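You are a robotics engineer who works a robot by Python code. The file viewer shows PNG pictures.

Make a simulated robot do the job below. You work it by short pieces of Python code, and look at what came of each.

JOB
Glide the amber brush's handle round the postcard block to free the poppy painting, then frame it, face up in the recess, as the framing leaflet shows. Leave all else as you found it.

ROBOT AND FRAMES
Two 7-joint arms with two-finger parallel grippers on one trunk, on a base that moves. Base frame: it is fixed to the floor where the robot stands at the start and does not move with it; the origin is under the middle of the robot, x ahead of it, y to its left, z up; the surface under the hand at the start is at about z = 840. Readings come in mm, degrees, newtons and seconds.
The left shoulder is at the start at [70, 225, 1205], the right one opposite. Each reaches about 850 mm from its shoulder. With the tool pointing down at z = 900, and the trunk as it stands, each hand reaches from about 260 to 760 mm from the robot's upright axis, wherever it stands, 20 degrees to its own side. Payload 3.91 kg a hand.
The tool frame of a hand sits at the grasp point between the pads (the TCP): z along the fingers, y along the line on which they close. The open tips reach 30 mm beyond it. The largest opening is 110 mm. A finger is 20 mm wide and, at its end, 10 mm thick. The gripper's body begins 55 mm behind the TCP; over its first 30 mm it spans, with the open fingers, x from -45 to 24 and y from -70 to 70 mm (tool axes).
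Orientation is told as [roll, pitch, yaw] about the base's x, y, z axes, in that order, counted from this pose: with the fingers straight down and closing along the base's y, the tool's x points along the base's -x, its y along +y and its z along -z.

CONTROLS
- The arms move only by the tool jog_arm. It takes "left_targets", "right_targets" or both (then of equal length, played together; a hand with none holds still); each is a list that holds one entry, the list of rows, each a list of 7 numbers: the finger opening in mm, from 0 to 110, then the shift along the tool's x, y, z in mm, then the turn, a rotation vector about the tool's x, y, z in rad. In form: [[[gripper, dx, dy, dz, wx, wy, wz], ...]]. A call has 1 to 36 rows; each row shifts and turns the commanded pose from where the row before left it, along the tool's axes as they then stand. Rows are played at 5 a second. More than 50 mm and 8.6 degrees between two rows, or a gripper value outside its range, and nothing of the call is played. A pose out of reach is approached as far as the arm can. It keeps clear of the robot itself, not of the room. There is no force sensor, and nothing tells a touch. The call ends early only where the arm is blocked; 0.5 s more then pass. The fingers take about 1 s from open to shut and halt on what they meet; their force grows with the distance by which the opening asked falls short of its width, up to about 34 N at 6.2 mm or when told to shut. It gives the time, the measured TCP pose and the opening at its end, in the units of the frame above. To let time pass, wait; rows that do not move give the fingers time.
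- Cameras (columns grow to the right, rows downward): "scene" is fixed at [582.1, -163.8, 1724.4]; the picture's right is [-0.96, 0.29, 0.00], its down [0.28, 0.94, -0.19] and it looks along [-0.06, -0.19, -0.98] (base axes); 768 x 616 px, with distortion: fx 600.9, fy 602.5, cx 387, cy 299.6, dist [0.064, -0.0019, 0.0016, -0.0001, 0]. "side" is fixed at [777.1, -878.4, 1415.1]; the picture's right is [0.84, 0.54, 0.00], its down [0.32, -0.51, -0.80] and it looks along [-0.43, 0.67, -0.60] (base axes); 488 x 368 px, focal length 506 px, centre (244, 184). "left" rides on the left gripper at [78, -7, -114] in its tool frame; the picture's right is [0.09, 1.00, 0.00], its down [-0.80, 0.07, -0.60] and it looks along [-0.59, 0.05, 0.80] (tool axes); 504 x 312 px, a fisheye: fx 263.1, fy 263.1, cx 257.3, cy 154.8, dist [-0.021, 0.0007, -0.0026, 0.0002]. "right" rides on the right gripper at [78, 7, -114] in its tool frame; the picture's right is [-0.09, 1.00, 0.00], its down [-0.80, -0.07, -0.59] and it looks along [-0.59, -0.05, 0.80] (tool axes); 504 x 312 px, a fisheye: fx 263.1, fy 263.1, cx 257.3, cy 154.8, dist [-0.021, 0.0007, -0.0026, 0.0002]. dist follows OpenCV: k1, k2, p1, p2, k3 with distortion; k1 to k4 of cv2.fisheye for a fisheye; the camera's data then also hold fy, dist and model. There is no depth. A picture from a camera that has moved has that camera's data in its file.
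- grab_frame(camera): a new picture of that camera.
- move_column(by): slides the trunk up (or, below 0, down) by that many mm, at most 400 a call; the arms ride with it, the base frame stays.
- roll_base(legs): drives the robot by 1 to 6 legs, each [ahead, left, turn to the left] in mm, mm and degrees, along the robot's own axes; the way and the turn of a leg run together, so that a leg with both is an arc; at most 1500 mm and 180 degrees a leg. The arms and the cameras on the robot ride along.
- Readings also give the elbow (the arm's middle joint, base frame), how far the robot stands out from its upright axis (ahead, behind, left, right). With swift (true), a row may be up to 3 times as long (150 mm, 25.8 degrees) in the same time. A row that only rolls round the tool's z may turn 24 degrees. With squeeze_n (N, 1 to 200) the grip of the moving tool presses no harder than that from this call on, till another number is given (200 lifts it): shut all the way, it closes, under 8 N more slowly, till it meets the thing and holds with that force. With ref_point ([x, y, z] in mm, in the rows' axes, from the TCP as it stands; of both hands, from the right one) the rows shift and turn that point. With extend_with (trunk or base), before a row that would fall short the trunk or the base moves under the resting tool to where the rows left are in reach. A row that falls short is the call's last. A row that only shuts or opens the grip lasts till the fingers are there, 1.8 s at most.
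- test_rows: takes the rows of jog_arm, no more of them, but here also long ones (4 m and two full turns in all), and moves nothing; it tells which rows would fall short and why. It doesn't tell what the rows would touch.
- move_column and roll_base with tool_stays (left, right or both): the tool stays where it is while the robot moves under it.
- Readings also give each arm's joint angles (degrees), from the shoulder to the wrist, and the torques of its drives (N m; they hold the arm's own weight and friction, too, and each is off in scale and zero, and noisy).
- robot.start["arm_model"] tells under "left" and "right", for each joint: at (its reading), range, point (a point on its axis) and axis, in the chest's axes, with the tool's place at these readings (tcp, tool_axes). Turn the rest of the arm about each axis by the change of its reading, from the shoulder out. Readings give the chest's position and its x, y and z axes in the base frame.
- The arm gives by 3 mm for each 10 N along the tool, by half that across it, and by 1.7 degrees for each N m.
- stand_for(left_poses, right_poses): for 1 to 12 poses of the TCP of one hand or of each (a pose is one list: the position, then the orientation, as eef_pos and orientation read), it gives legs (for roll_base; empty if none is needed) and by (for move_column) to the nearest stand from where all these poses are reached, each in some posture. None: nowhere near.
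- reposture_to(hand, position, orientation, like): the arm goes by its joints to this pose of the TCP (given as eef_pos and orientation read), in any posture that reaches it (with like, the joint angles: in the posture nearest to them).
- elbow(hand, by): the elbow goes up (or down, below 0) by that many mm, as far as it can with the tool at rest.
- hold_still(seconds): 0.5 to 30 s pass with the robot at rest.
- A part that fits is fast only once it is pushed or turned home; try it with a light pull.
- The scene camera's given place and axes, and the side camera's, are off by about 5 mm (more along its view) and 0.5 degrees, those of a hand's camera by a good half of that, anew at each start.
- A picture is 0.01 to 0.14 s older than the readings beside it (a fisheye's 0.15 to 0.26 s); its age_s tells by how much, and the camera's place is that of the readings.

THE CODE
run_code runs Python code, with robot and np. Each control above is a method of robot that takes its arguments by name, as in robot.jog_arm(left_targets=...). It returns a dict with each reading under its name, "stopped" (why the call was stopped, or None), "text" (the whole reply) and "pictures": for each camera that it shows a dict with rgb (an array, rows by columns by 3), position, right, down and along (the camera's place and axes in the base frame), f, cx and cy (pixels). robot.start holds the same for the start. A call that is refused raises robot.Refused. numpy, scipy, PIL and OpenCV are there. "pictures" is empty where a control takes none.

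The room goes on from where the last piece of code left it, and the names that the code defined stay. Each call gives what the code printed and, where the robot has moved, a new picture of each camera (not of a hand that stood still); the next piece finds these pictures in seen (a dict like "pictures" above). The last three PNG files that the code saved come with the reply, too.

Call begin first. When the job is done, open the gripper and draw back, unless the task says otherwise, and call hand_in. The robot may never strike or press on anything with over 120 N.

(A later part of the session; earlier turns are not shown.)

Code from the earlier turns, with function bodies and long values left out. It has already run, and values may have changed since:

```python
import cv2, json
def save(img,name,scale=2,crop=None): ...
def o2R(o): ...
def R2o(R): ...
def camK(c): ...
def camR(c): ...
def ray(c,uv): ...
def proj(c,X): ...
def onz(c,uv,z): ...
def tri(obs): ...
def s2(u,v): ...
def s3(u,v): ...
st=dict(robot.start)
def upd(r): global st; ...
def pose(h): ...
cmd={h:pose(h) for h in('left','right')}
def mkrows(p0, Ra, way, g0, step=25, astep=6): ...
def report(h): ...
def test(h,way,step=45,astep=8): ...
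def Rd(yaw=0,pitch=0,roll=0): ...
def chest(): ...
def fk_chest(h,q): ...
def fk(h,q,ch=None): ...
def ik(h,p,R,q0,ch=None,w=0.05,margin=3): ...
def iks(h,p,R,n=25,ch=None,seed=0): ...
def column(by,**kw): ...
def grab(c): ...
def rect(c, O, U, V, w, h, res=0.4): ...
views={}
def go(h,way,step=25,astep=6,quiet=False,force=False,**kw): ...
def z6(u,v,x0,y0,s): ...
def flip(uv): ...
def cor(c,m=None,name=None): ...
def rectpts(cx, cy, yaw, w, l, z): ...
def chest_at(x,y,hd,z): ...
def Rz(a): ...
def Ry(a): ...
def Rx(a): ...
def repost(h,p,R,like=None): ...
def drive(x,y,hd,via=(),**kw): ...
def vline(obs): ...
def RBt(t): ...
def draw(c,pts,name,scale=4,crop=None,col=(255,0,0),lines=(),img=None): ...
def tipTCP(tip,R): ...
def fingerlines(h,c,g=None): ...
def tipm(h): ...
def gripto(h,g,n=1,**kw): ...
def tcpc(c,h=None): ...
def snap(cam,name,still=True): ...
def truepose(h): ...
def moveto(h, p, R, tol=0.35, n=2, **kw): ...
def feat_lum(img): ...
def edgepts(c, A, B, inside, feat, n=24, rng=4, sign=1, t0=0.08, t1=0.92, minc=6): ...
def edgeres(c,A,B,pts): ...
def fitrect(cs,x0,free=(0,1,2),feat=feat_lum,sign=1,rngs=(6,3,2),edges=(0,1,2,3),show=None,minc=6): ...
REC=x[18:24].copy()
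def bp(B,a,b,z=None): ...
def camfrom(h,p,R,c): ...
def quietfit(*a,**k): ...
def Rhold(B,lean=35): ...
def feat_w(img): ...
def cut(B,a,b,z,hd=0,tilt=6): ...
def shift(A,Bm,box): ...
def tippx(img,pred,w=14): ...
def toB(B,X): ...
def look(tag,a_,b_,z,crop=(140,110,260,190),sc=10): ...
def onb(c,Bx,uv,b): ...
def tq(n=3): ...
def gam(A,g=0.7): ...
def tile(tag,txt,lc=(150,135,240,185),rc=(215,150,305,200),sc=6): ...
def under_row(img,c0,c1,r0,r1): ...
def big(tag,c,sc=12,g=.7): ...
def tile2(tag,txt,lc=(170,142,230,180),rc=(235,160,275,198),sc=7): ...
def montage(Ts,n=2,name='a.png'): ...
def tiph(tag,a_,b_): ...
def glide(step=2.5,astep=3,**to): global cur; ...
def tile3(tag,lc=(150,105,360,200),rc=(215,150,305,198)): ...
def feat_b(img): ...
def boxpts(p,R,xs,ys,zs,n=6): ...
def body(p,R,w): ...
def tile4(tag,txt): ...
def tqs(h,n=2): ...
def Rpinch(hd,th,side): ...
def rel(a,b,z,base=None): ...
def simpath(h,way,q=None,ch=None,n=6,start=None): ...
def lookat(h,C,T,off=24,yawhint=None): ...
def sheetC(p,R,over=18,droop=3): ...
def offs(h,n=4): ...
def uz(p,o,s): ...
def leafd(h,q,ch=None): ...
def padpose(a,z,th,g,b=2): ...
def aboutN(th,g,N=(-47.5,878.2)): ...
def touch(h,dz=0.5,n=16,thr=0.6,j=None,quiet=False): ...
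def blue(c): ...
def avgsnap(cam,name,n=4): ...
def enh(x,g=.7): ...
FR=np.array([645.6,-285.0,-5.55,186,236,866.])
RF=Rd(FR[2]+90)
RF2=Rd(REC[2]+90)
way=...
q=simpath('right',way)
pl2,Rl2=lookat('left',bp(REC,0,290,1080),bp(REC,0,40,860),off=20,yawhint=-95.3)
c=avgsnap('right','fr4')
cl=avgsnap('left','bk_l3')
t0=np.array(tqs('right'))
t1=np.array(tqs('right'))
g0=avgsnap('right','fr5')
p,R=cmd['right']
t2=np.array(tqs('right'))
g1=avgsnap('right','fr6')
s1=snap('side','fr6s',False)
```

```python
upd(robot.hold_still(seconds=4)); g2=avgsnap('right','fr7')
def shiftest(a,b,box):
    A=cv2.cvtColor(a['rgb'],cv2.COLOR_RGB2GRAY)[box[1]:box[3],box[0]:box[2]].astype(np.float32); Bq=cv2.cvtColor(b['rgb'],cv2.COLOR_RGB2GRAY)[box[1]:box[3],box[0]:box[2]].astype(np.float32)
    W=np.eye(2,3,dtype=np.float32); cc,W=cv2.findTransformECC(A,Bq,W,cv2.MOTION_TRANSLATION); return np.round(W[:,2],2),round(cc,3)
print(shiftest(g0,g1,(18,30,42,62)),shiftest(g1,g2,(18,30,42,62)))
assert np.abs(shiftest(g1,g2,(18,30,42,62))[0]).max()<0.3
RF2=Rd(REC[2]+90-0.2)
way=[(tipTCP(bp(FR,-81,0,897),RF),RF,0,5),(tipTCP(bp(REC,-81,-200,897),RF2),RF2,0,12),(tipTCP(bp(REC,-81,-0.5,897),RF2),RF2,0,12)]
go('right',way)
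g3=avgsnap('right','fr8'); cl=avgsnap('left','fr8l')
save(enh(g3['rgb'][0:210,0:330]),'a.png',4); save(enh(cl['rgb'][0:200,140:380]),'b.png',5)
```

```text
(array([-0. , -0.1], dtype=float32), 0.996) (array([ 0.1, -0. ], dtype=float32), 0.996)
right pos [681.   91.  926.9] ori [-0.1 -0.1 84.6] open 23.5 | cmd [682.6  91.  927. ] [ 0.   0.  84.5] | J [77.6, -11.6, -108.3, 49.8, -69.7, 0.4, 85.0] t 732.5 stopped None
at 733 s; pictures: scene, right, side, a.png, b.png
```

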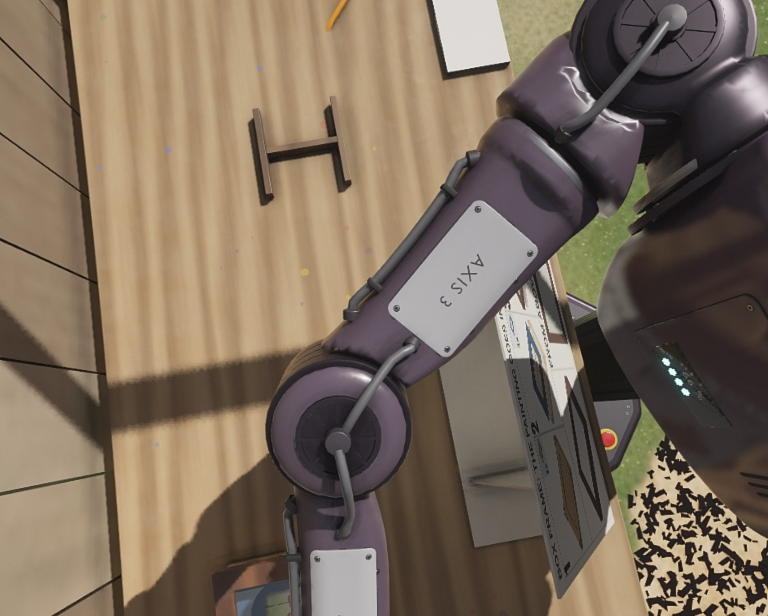

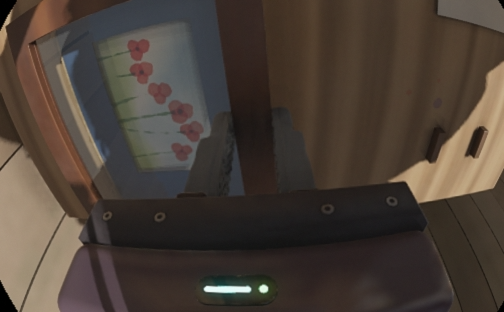

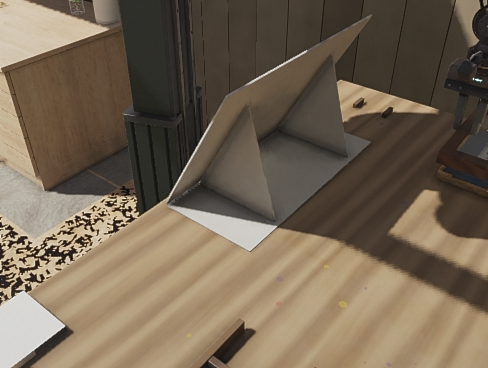

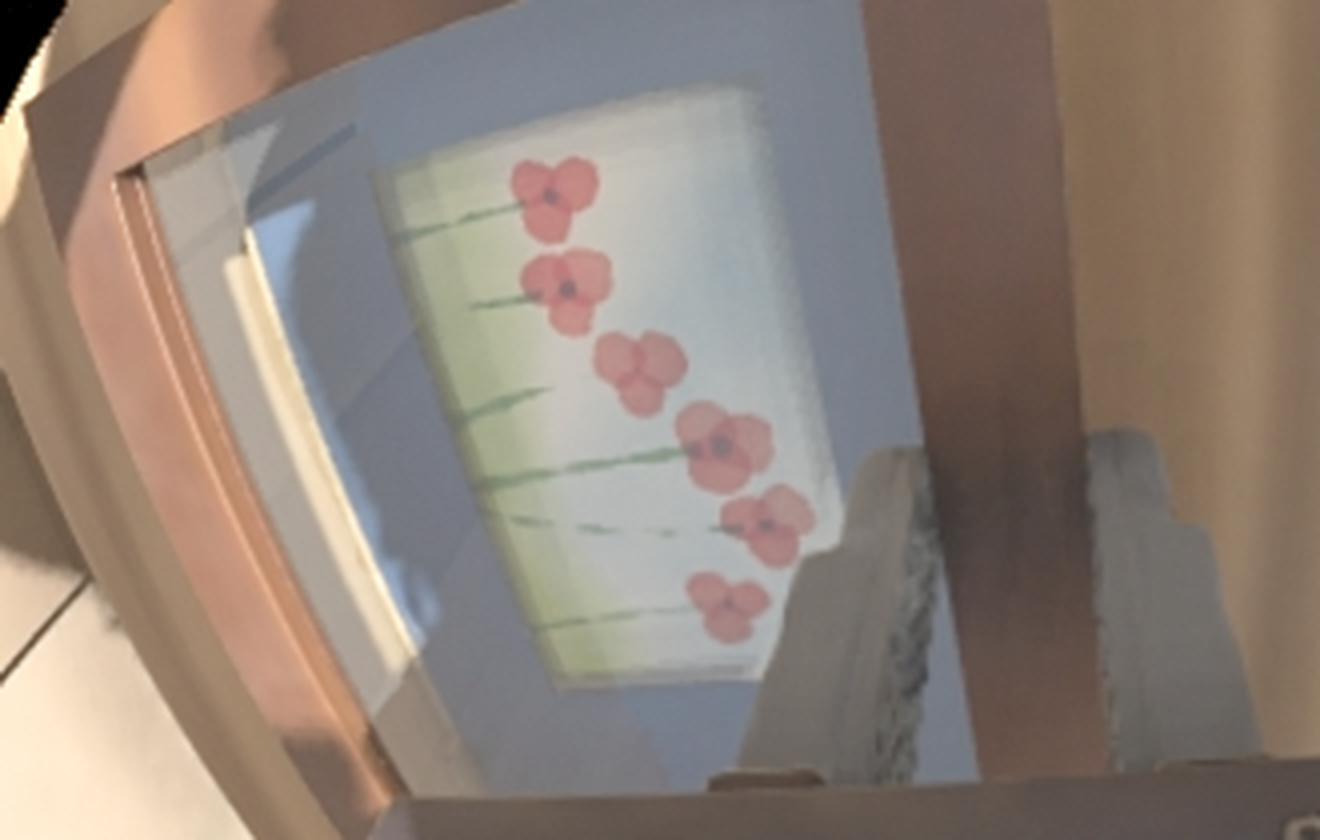

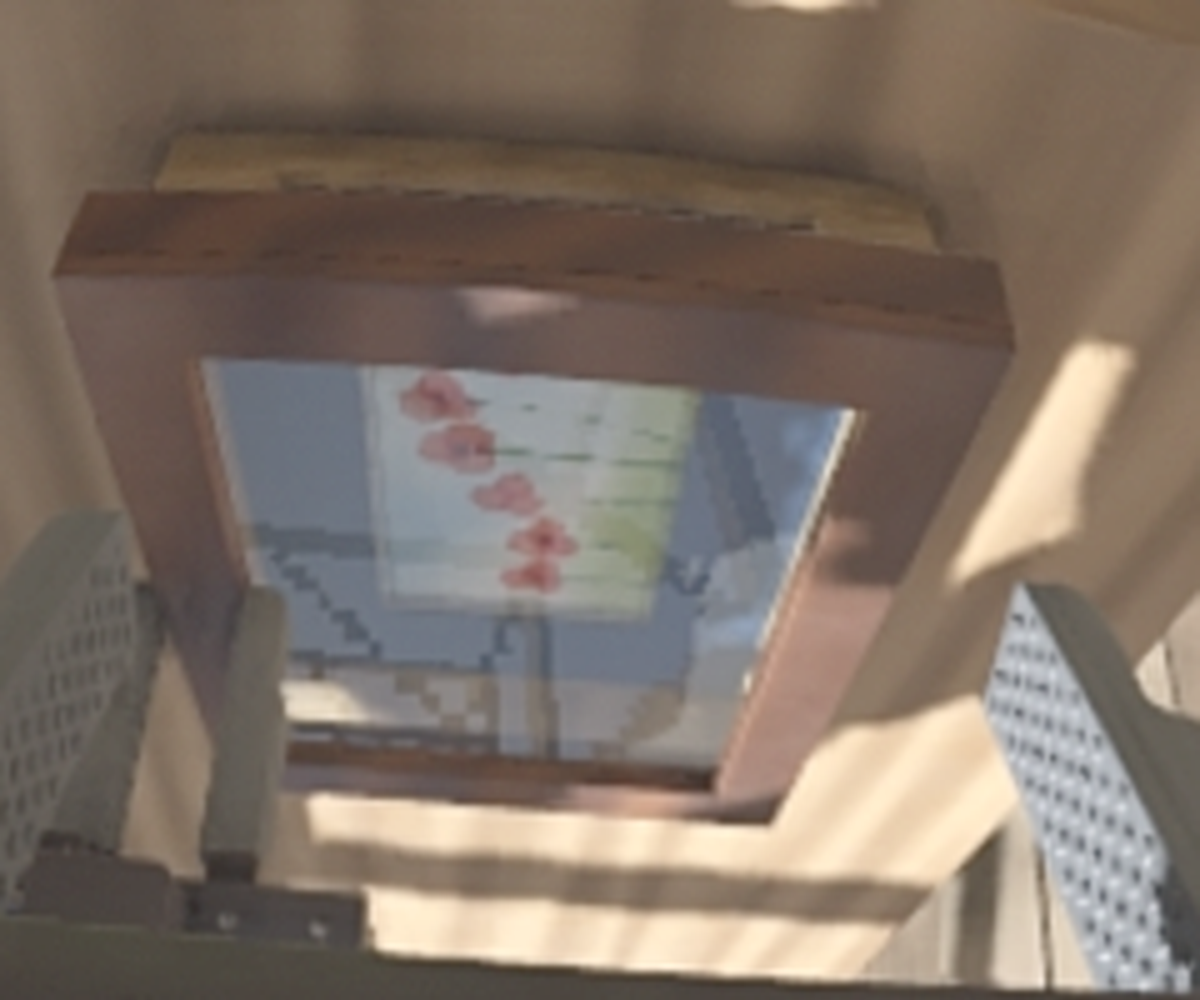

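```python
go('right',[(tipTCP(bp(REC,-81,-0.5,885.5),RF2),RF2,0,3)])
g4=avgsnap('right','fr9'); cl=avgsnap('left','fr9l')
save(enh(g4['rgb'][0:210,0:330]),'a.png',4); save(enh(cl['rgb'][10:180,140:360]),'b.png',6)
cb=avgsnap if False else cor(views['bk_l3'])
print(shiftest(cb,cl,(215,60,265,122)))
s=avgsnap if False else snap('scene','fr9c',False); save(enh(s['rgb'][520:616,190:400]),'c.png',6)
```

```text
right pos [680.9  90.7 916.3] ori [-0.1 -0.2 84.5] open 23.5 | cmd [682.6  91.  915.5] [ 0.   0.  84.5] | J [76.4, -11.9, -109.0, 48.4, -68.7, 0.1, 84.2] t 735.3 stopped None
(array([-0.2,  1.7], dtype=float32), 0.806)
at 736 s; pictures: scene, right, side, a.png, b.png, c.png
```

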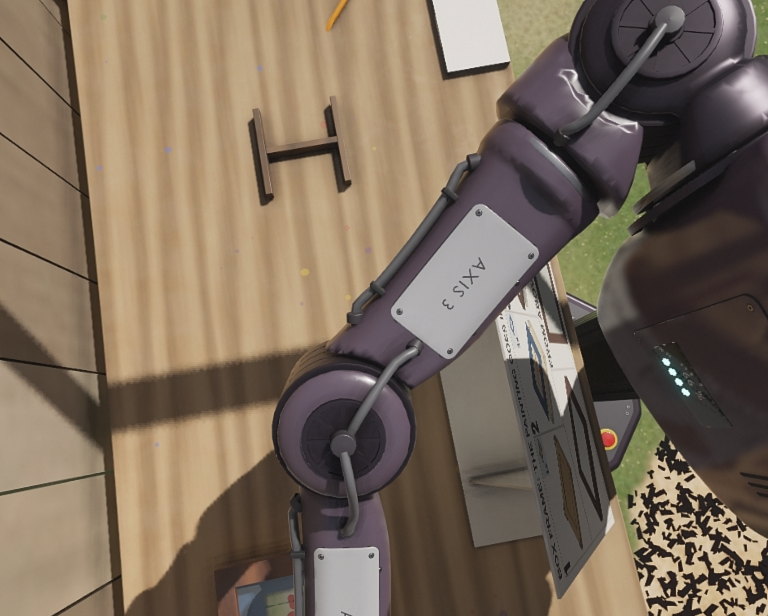

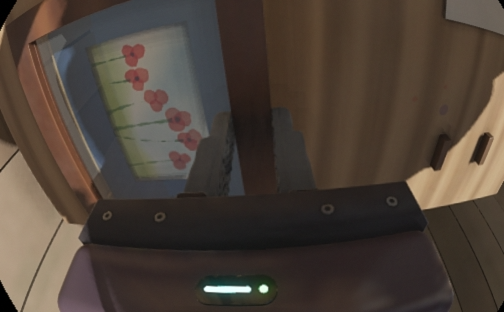

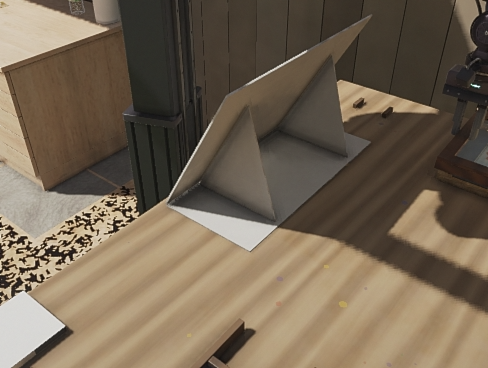

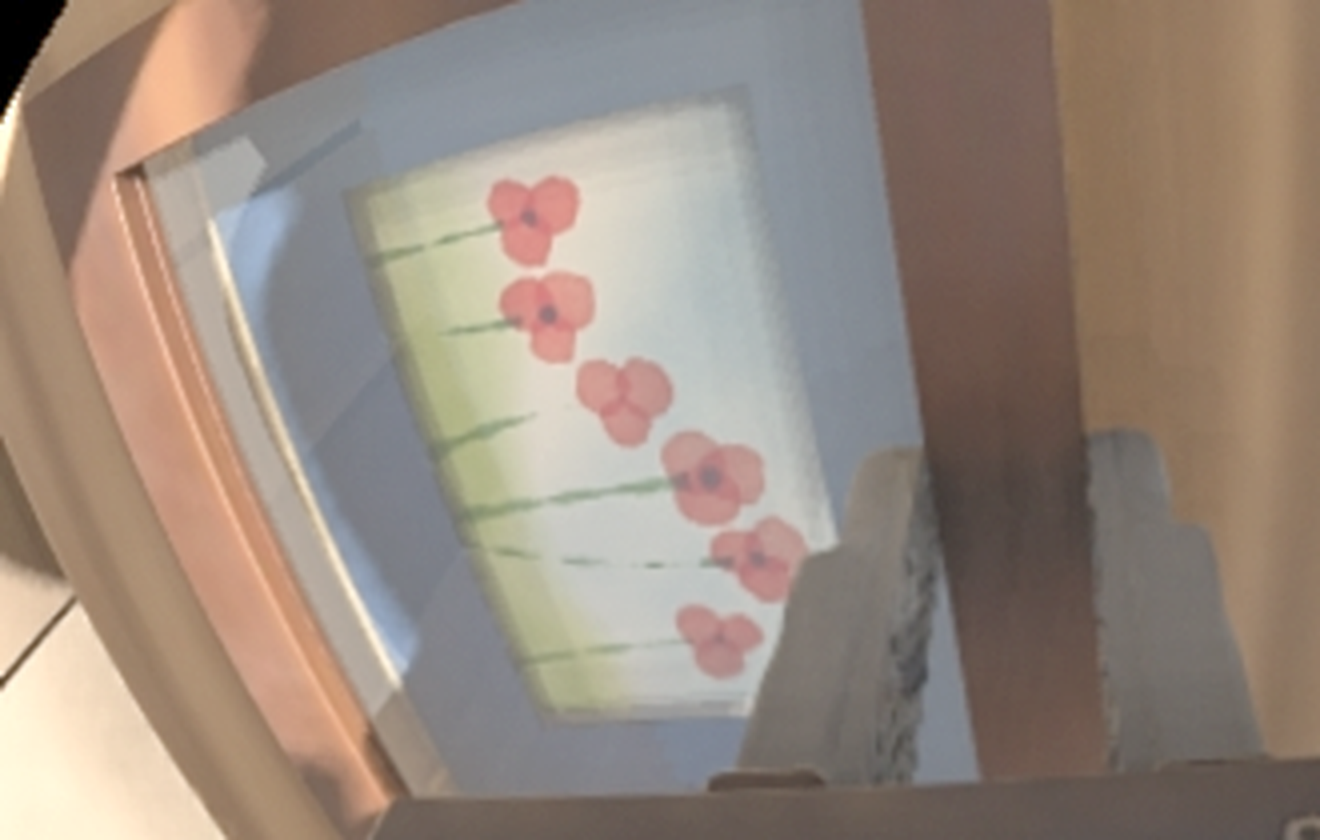

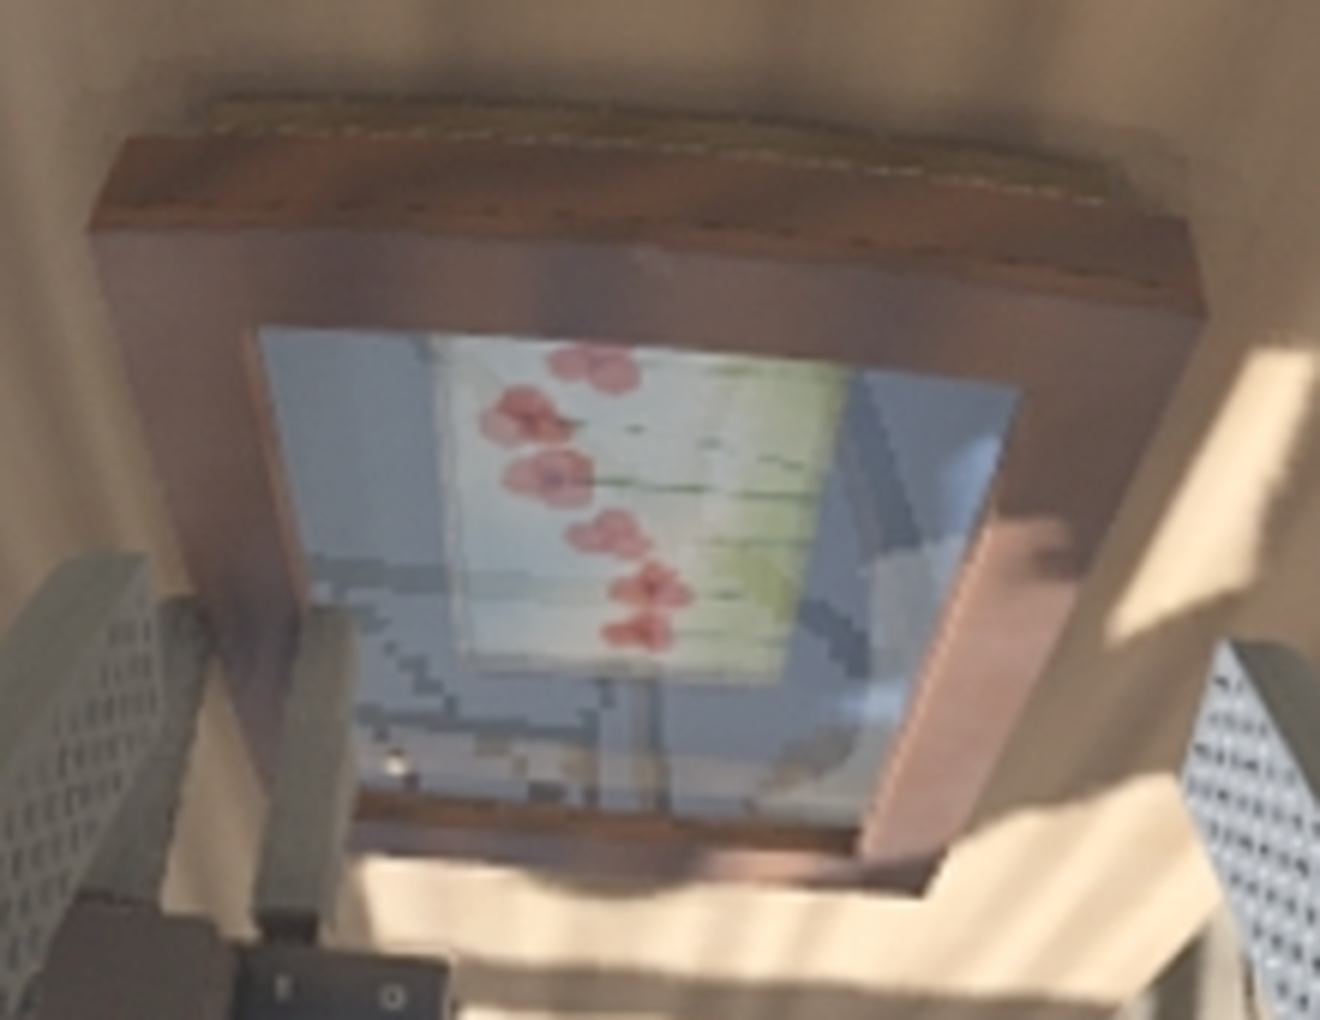

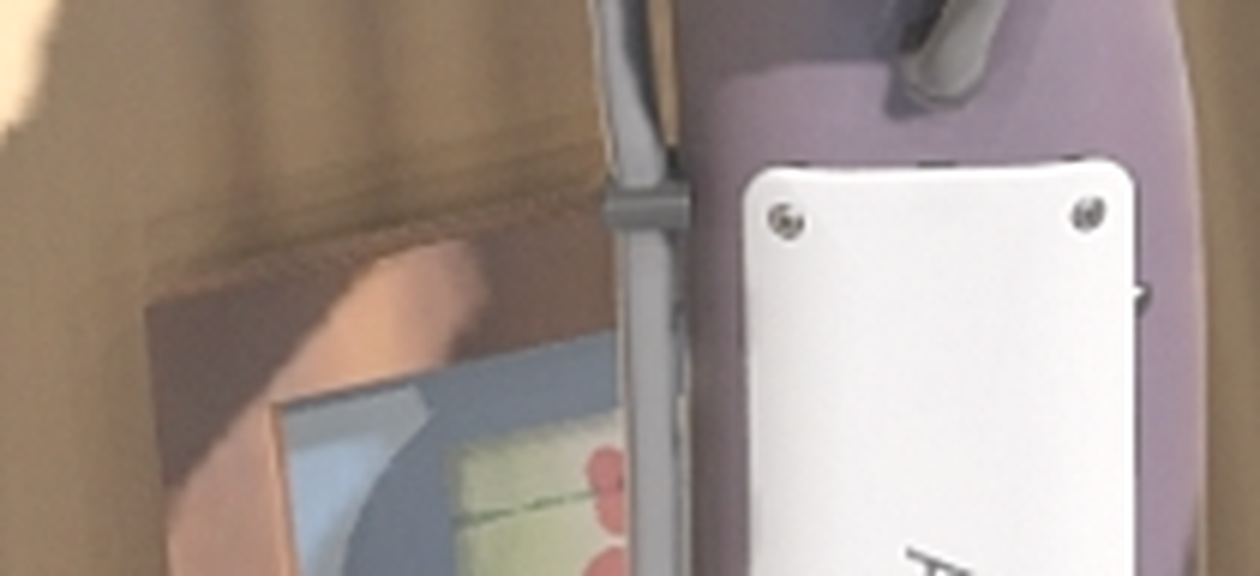

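```python
zt=890.5
L=lambda p,z:np.round(toB(REC,onz(cl,uz(p,(140,10),6),z))[0][:2],1)
Rr_=lambda p,z:np.round(toB(REC,onz(g4,uz(p,(0,0),4),z))[0][:2],1)
for zt in (889.5,891):
    print('LEFT z',zt,'oNL',L((88,231),zt),'oFL',L((1206,317),zt),'oFR',L((925,897),zt),'iNL',L((245,325),zt),'iFL',L((1025,388),zt),'iFR',L((862,854),zt),'bNL',L((127,138),zt-26),'bFL',L((1188,218),zt-26))
    print('RIGHT z',zt,'oFR',Rr_((25,104),zt),'iFR',Rr_((115,175),zt),'iN',Rr_((862,0),zt),Rr_((981,778),zt),'oN',Rr_((1050,0),zt),Rr_((1108,765),zt),'iR',Rr_((520,2),zt))
print('LEFT win NR',L((458,673),854.2),'FR',L((782,686),854.2),'N edge',L((430,340),854.2),'F edge',L((850,370),854.2),'back bottom',L((215,98),840),L((1110,165),840))
print('RIGHT win FR',Rr_((343,190),854.2),'NR',Rr_((748,85),854.2),'FL',Rr_((543,722),854.2),'N',Rr_((838,535),854.2))
Lb=lambda p,z:np.round(toB(REC,onz(cb,uz(p,(140,0),5),z))[0][:2],1)
print('before: win',Lb((358,304),854.2),Lb((718,329),854.2),Lb((382,605),854.2),Lb((651,621),854.2),'guides',Lb((154,189),860.5),Lb((936,249),860.5),Lb((748,715),860.5),'bottom',Lb((178,130),840),Lb((922,188),840))
```

```text
LEFT z 889.5 oNL [-92.3 119.1] oFL [ 92.1 120.3] oFR [  92.1 -114.8] iNL [-67.9  96.5] iFL [66.7 96.5] iFR [ 69.4 -90.3] bNL [-93.4 118.2] bFL [ 93.  119.8]
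RIGHT z 889.5 oFR [  92.2 -115.6] iFR [ 69.2 -91.8] iN [-69.9 -80.6] [-69.5  56.8] oN [-93.9 -77.6] [-93.7  55.6] iR [-22.2 -91.4]
LEFT z 891 oNL [-91.5 120.5] oFL [ 91.4 121.6] oFR [  91.4 -111.6] iNL [-67.4  98.1] iFL [66.2 98.1] iFR [ 68.9 -87.2] bNL [-92.7 119.4] bFL [ 92.4 121. ]
RIGHT z 891 oFR [  90.3 -115.2] iFR [ 67.5 -91.7] iN [-70.1 -80.6] [-69.7  55.3] oN [-93.9 -77.7] [-93.7  54.1] iR [-23.  -91.3]
LEFT win NR [-43.6 -71.8] FR [ 43.3 -64.9] N edge [-43.1  57.4] F edge [42.1 58.7] back bottom [-84.5 108.9] [ 84.  110.6]
RIGHT win FR [ 42.9 -69.1] NR [-43.3 -68.4] FL [42.7 66.3] N [-43.6  21.8]
before: win [-41.9  65.6] [43.6 67. ] [-42.5 -70.4] [ 44. -67.] guides [-84.2 106.5] [ 85.1 107.5] [  84.3 -113. ] bottom [-84.1 107.4] [ 84.2 108.2]
at 736 s; pictures: none, as the robot has not moved
```

```python
RF3=Rd(REC[2]+90+0.05)
go('right',[(tipTCP(bp(REC,-81,-4.0,885.5),RF3),RF3,0,1.5),(tipTCP(bp(REC,-81,-4.0,884),RF3),RF3,0,1.5)])
t0=np.array(tqs('right',3)); print(t0)
for z in np.arange(883,866,-1.0):
    go('right',[(tipTCP(bp(REC,-81,-4.0,z),RF3),RF3,0,1)],quiet=True); t=np.array(tqs('right')); g=cor(snap('right','tmp',False))
    try: sh=shiftest(g4,g,(22,36,38,52))[0]
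    except Exception as e: sh='?'
    print(z,np.round(t-t0,2).tolist(),sh)
    if t[0]-t0[0]<-1.1: print('touch'); break
g5=avgsnap('right','fr10'); cl=avgsnap('left','fr10l')
save(enh(g5['rgb'][0:210,0:330]),'a.png',4); save(enh(cl['rgb'][10:180,140:360]),'b.png',6)
```

```text
right pos [680.7  85.4 914.2] ori [-0.3  0.  84.9] open 23.5 | cmd [682.3  87.5 914. ] [ 0.   0.  84.7] | J [76.3, -11.3, -109.2, 49.1, -68.6, -0.3, 83.9] t 737.3 stopped None
[18.4 -2.3  6.8 -2.6  0.1 -0.1 -0. ]
883.0 [0.09, 0.15, -0.01, 0.14, 0.02, 0.02, 0.02] [0.7 0.1]
882.0 [0.13, -0.02, -0.07, -0.05, 0.01, 0.0, 0.02] [0.9 0. ]
881.0 [-0.37, 0.23, -0.19, 0.11, 0.03, 0.05, 0.06] [1.1 0. ]
880.0 [-0.37, 0.68, -0.45, 0.05, -0.05, -0.07, -0.02] [ 1.6 -0.1]
879.0 [-0.17, -0.18, -0.46, -0.54, 0.37, -0.21, 0.05] [ 2.5 -0.2]
878.0 [-0.63, 0.18, -0.37, 0.35, 0.04, 0.07, 0.03] [ 2.4 -0.2]
877.0 [-0.02, 1.34, -0.85, -0.24, 0.08, -0.21, -0.1] [ 3.1 -0.6]
876.0 [-0.05, 0.34, -0.55, 0.05, 0.05, -0.15, -0.06] [ 2.5 -0.5]
875.0 [-0.09, 1.01, -0.92, -0.37, -0.06, -0.24, -0.09] [ 2.7 -0.4]
874.0 [0.44, 0.36, -0.25, 0.02, 0.14, -0.15, -0.04] [ 2.8 -0.7]
873.0 [-0.1, 0.19, -0.11, 0.35, -0.04, 0.04, 0.01] [ 2.4 -0.7]
872.0 [0.35, -0.12, -0.22, 0.06, 0.19, 0.04, -0.07] [ 3.1 -0.7]
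871.0 [-0.12, -0.5, -0.11, 0.26, 0.17, 0.11, -0.04] [ 3.2 -0.8]
870.0 [-0.12, -0.39, -0.19, 0.27, 0.15, 0.11, -0.06] [ 3.2 -0.8]
869.0 [-0.19, -0.03, -0.43, 0.17, 0.09, 0.15, -0.06] [ 3.6 -0.9]
868.0 [-0.73, -0.94, -0.41, 0.21, 0.33, 0.26, -0.08] [ 3.  -0.6]
867.0 [-0.92, -0.78, -0.37, 0.26, 0.34, 0.29, -0.08] [ 3.  -0.6]
at 765 s; pictures: scene, right, side, a.png, b.png
```

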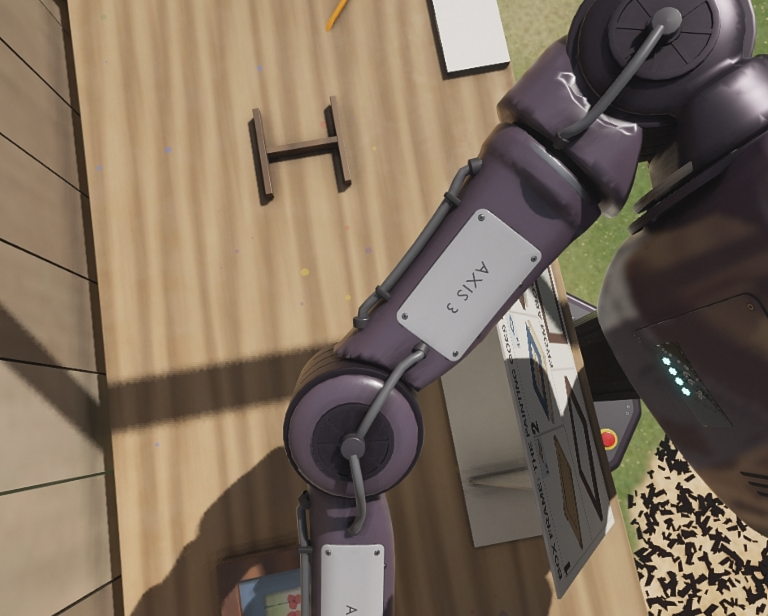

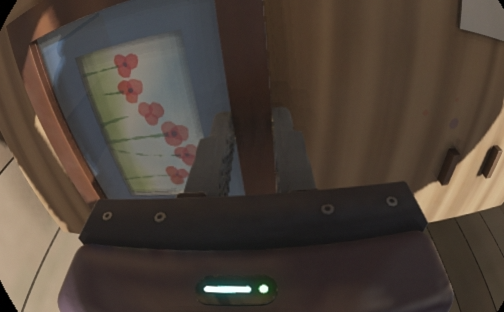

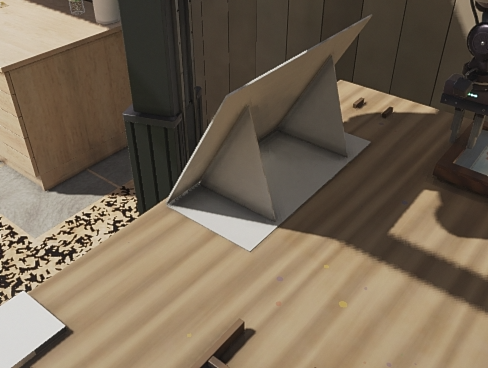

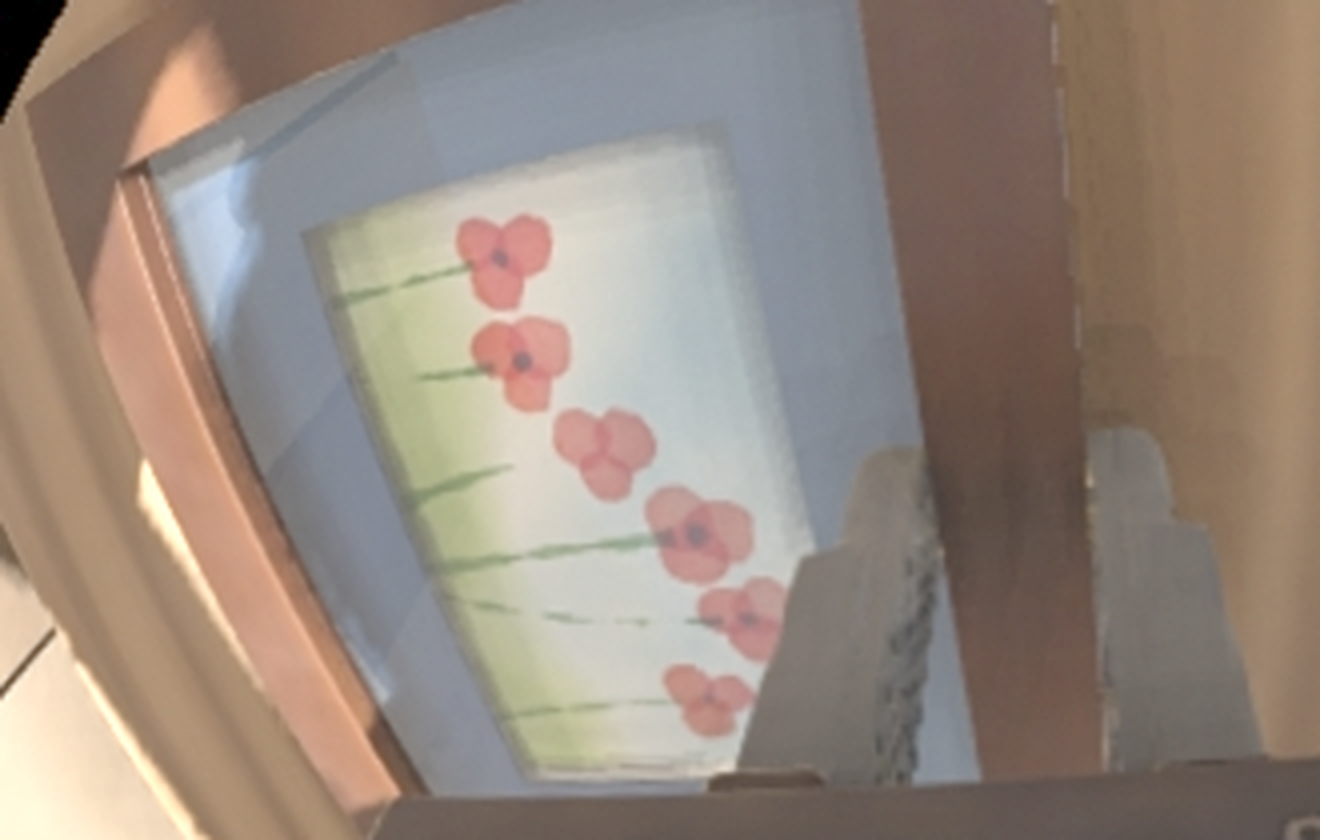

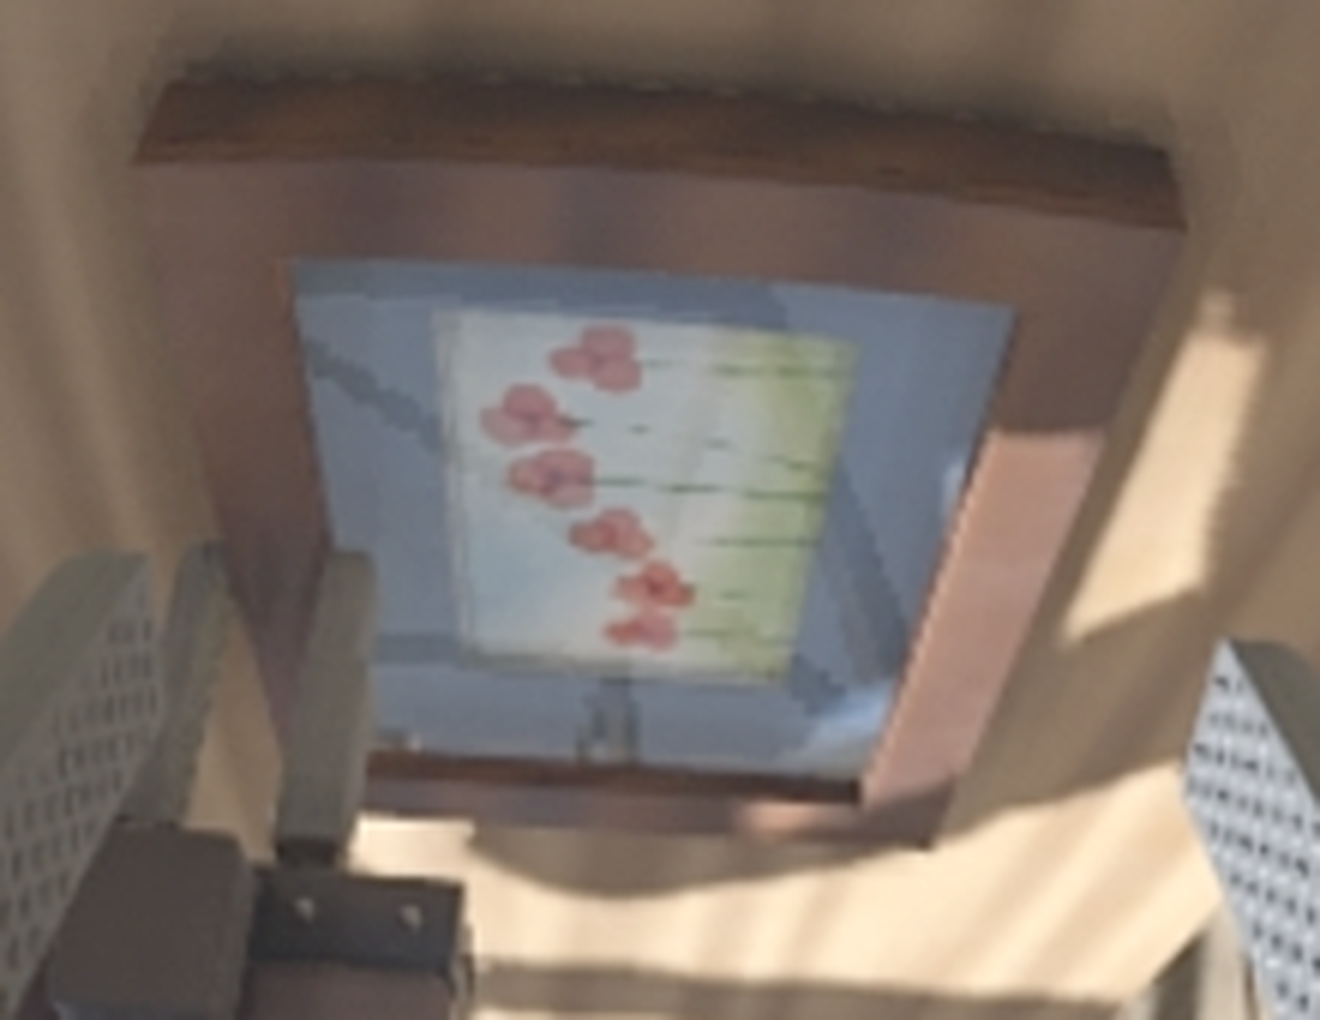

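```python
for zt in (871,873,875):
    print('LEFT z',zt,'oNL',L((130,163),zt),'oFL',L((1189,231),zt),'oFR',L((935,849),zt),'bNL',L((167,82),zt-26),'bFL',L((1168,152),zt-26))
print('win',L((432,310),854.2),L((861,342),854.2),L((461,672),854.2),L((785,685),854.2))
Rr_=lambda p,z:np.round(toB(REC,onz(g5,uz(p,(0,0),4),z))[0][:2],1)
for zt in (871,873,875):
    print('RIGHT z',zt,'oFR',Rr_((28,103),zt),'iFR',Rr_((119,173),zt),'iN',Rr_((858,0),zt),Rr_((981,778),zt),'oN',Rr_((1052,0),zt),Rr_((1106,765),zt),'iR',Rr_((520,2),zt))
print('RIGHT win FR',Rr_((302,233),854.2),'NR',Rr_((728,120),854.2),'FL',Rr_((528,785),854.2),'N',Rr_((818,545),854.2))
print(pose('right')[0],R2o(pose('right')[1]),st['right_opening'],tqs('right',3))
s=snap('side','fr10s',False); save(enh(s['rgb'][100:220,400:488]),'c.png',9)
```

```text
LEFT z 871 oNL [-90.7 118.1] oFL [ 90.9 122.6] oFR [  96.4 -121.1] bNL [-91.8 116.5] bFL [ 91.9 119.6]
LEFT z 873 oNL [-89.8 119.8] oFL [ 90.  124.2] oFR [  95.5 -117.1] bNL [-90.9 118. ] bFL [ 91.1 121.1]
LEFT z 875 oNL [-88.9 121.4] oFL [ 89.2 125.8] oFR [  94.6 -113.1] bNL [-90.1 119.5] bFL [ 90.4 122.6]
win [-42.4  65.8] [42.8 66.8] [-43.  -71.6] [ 43.9 -64.8]
RIGHT z 871 oFR [  96.9 -119.9] iFR [ 72.7 -96. ] iN [-67.2 -85.6] [-68.2  52.1] oN [-92.2 -82.6] [-92.1  50.6] iR [-19.4 -96.1]
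RIGHT z 873 oFR [  94.3 -119.5] iFR [ 70.4 -95.9] iN [-67.5 -85.6] [-68.5  50.2] oN [-92.2 -82.7] [-92.1  48.7] iR [-20.4 -96. ]
RIGHT z 875 oFR [  91.6 -119.1] iFR [ 68.1 -95.8] iN [-67.8 -85.7] [-68.8  48.2] oN [-92.1 -82.8] [-92.1  46.7] iR [-21.4 -95.9]
RIGHT win FR [ 44.8 -69.7] NR [-41.9 -69.8] FL [43.7 66.7] N [-42.7   8. ]
[681.7  84.4 899.2] [-0.5  0.  84.7] 23.3 [17.58, -2.91, 6.41, -2.27, 0.45, 0.15, -0.14]
at 767 s; pictures: scene, side, c.png
```

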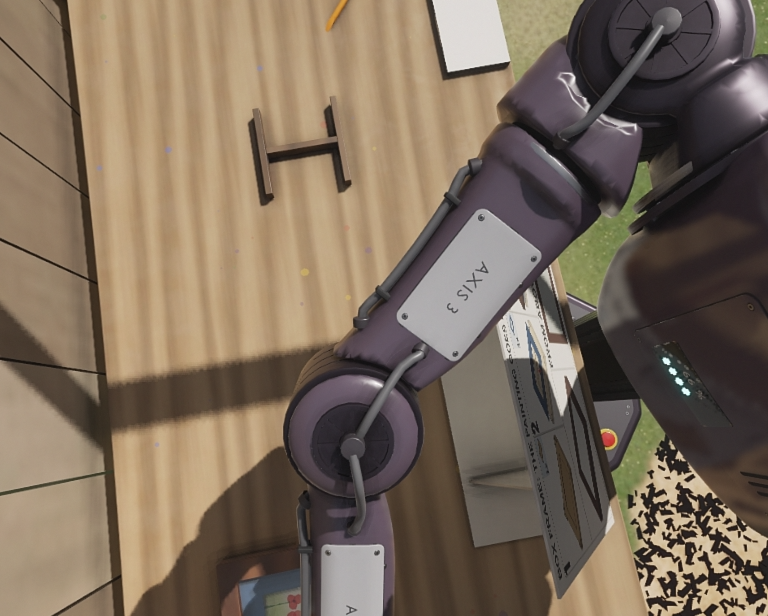

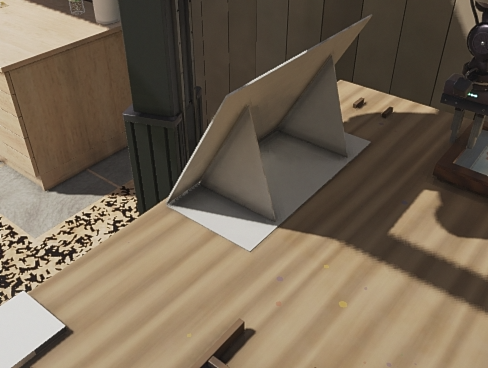

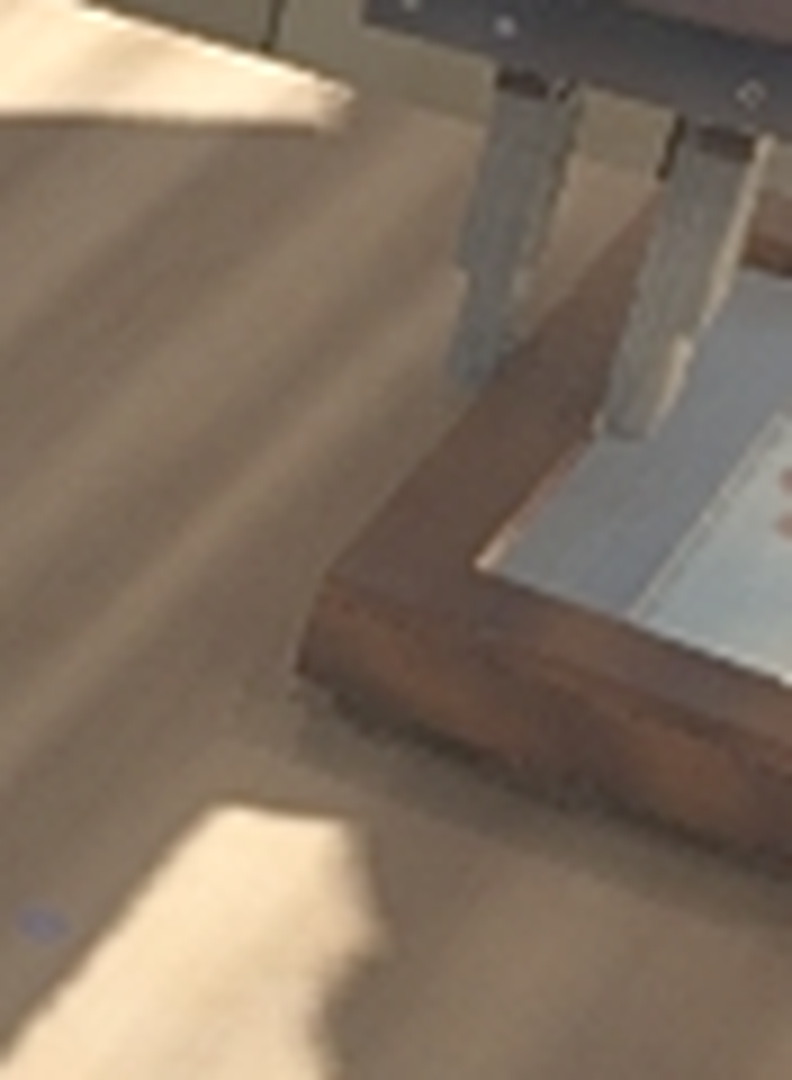

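```python
def enh2(x,lo=1,hi=90):
    x=x.astype(float); a,b=np.percentile(x,lo),np.percentile(x,hi); return (((x-a)/(b-a)).clip(0,1)**.9*255).astype(np.uint8)
cl=avgsnap('left','fr11l',8); g5=avgsnap('right','fr11',8)
ss=[robot.grab_frame(camera='side')['pictures']['side']['rgb'].astype(float) for i in range(8)]; s['rgb']=np.mean(ss,0).astype(np.uint8)
save(enh2(cl['rgb'][10:170,150:350],1,80),'a.png',7)
save(enh2(s['rgb'][110:210,410:488]),'c.png',11)
U=Rz(REC[2])@np.array([0,-1.,0]); V=Rz(REC[2])@np.array([-1.,0,0])
cl9=cor(views['fr9l'])
ims=[enh2(rect(c_,bp(REC,115,150,z_),U,V,300,230,0.3),1,85) for c_,z_ in ((cl9,889.5),(cl,871))]
save(np.vstack(ims),'b.png',1)
```

```text
at 768 s; pictures: scene, side, a.png, c.png, b.png
```

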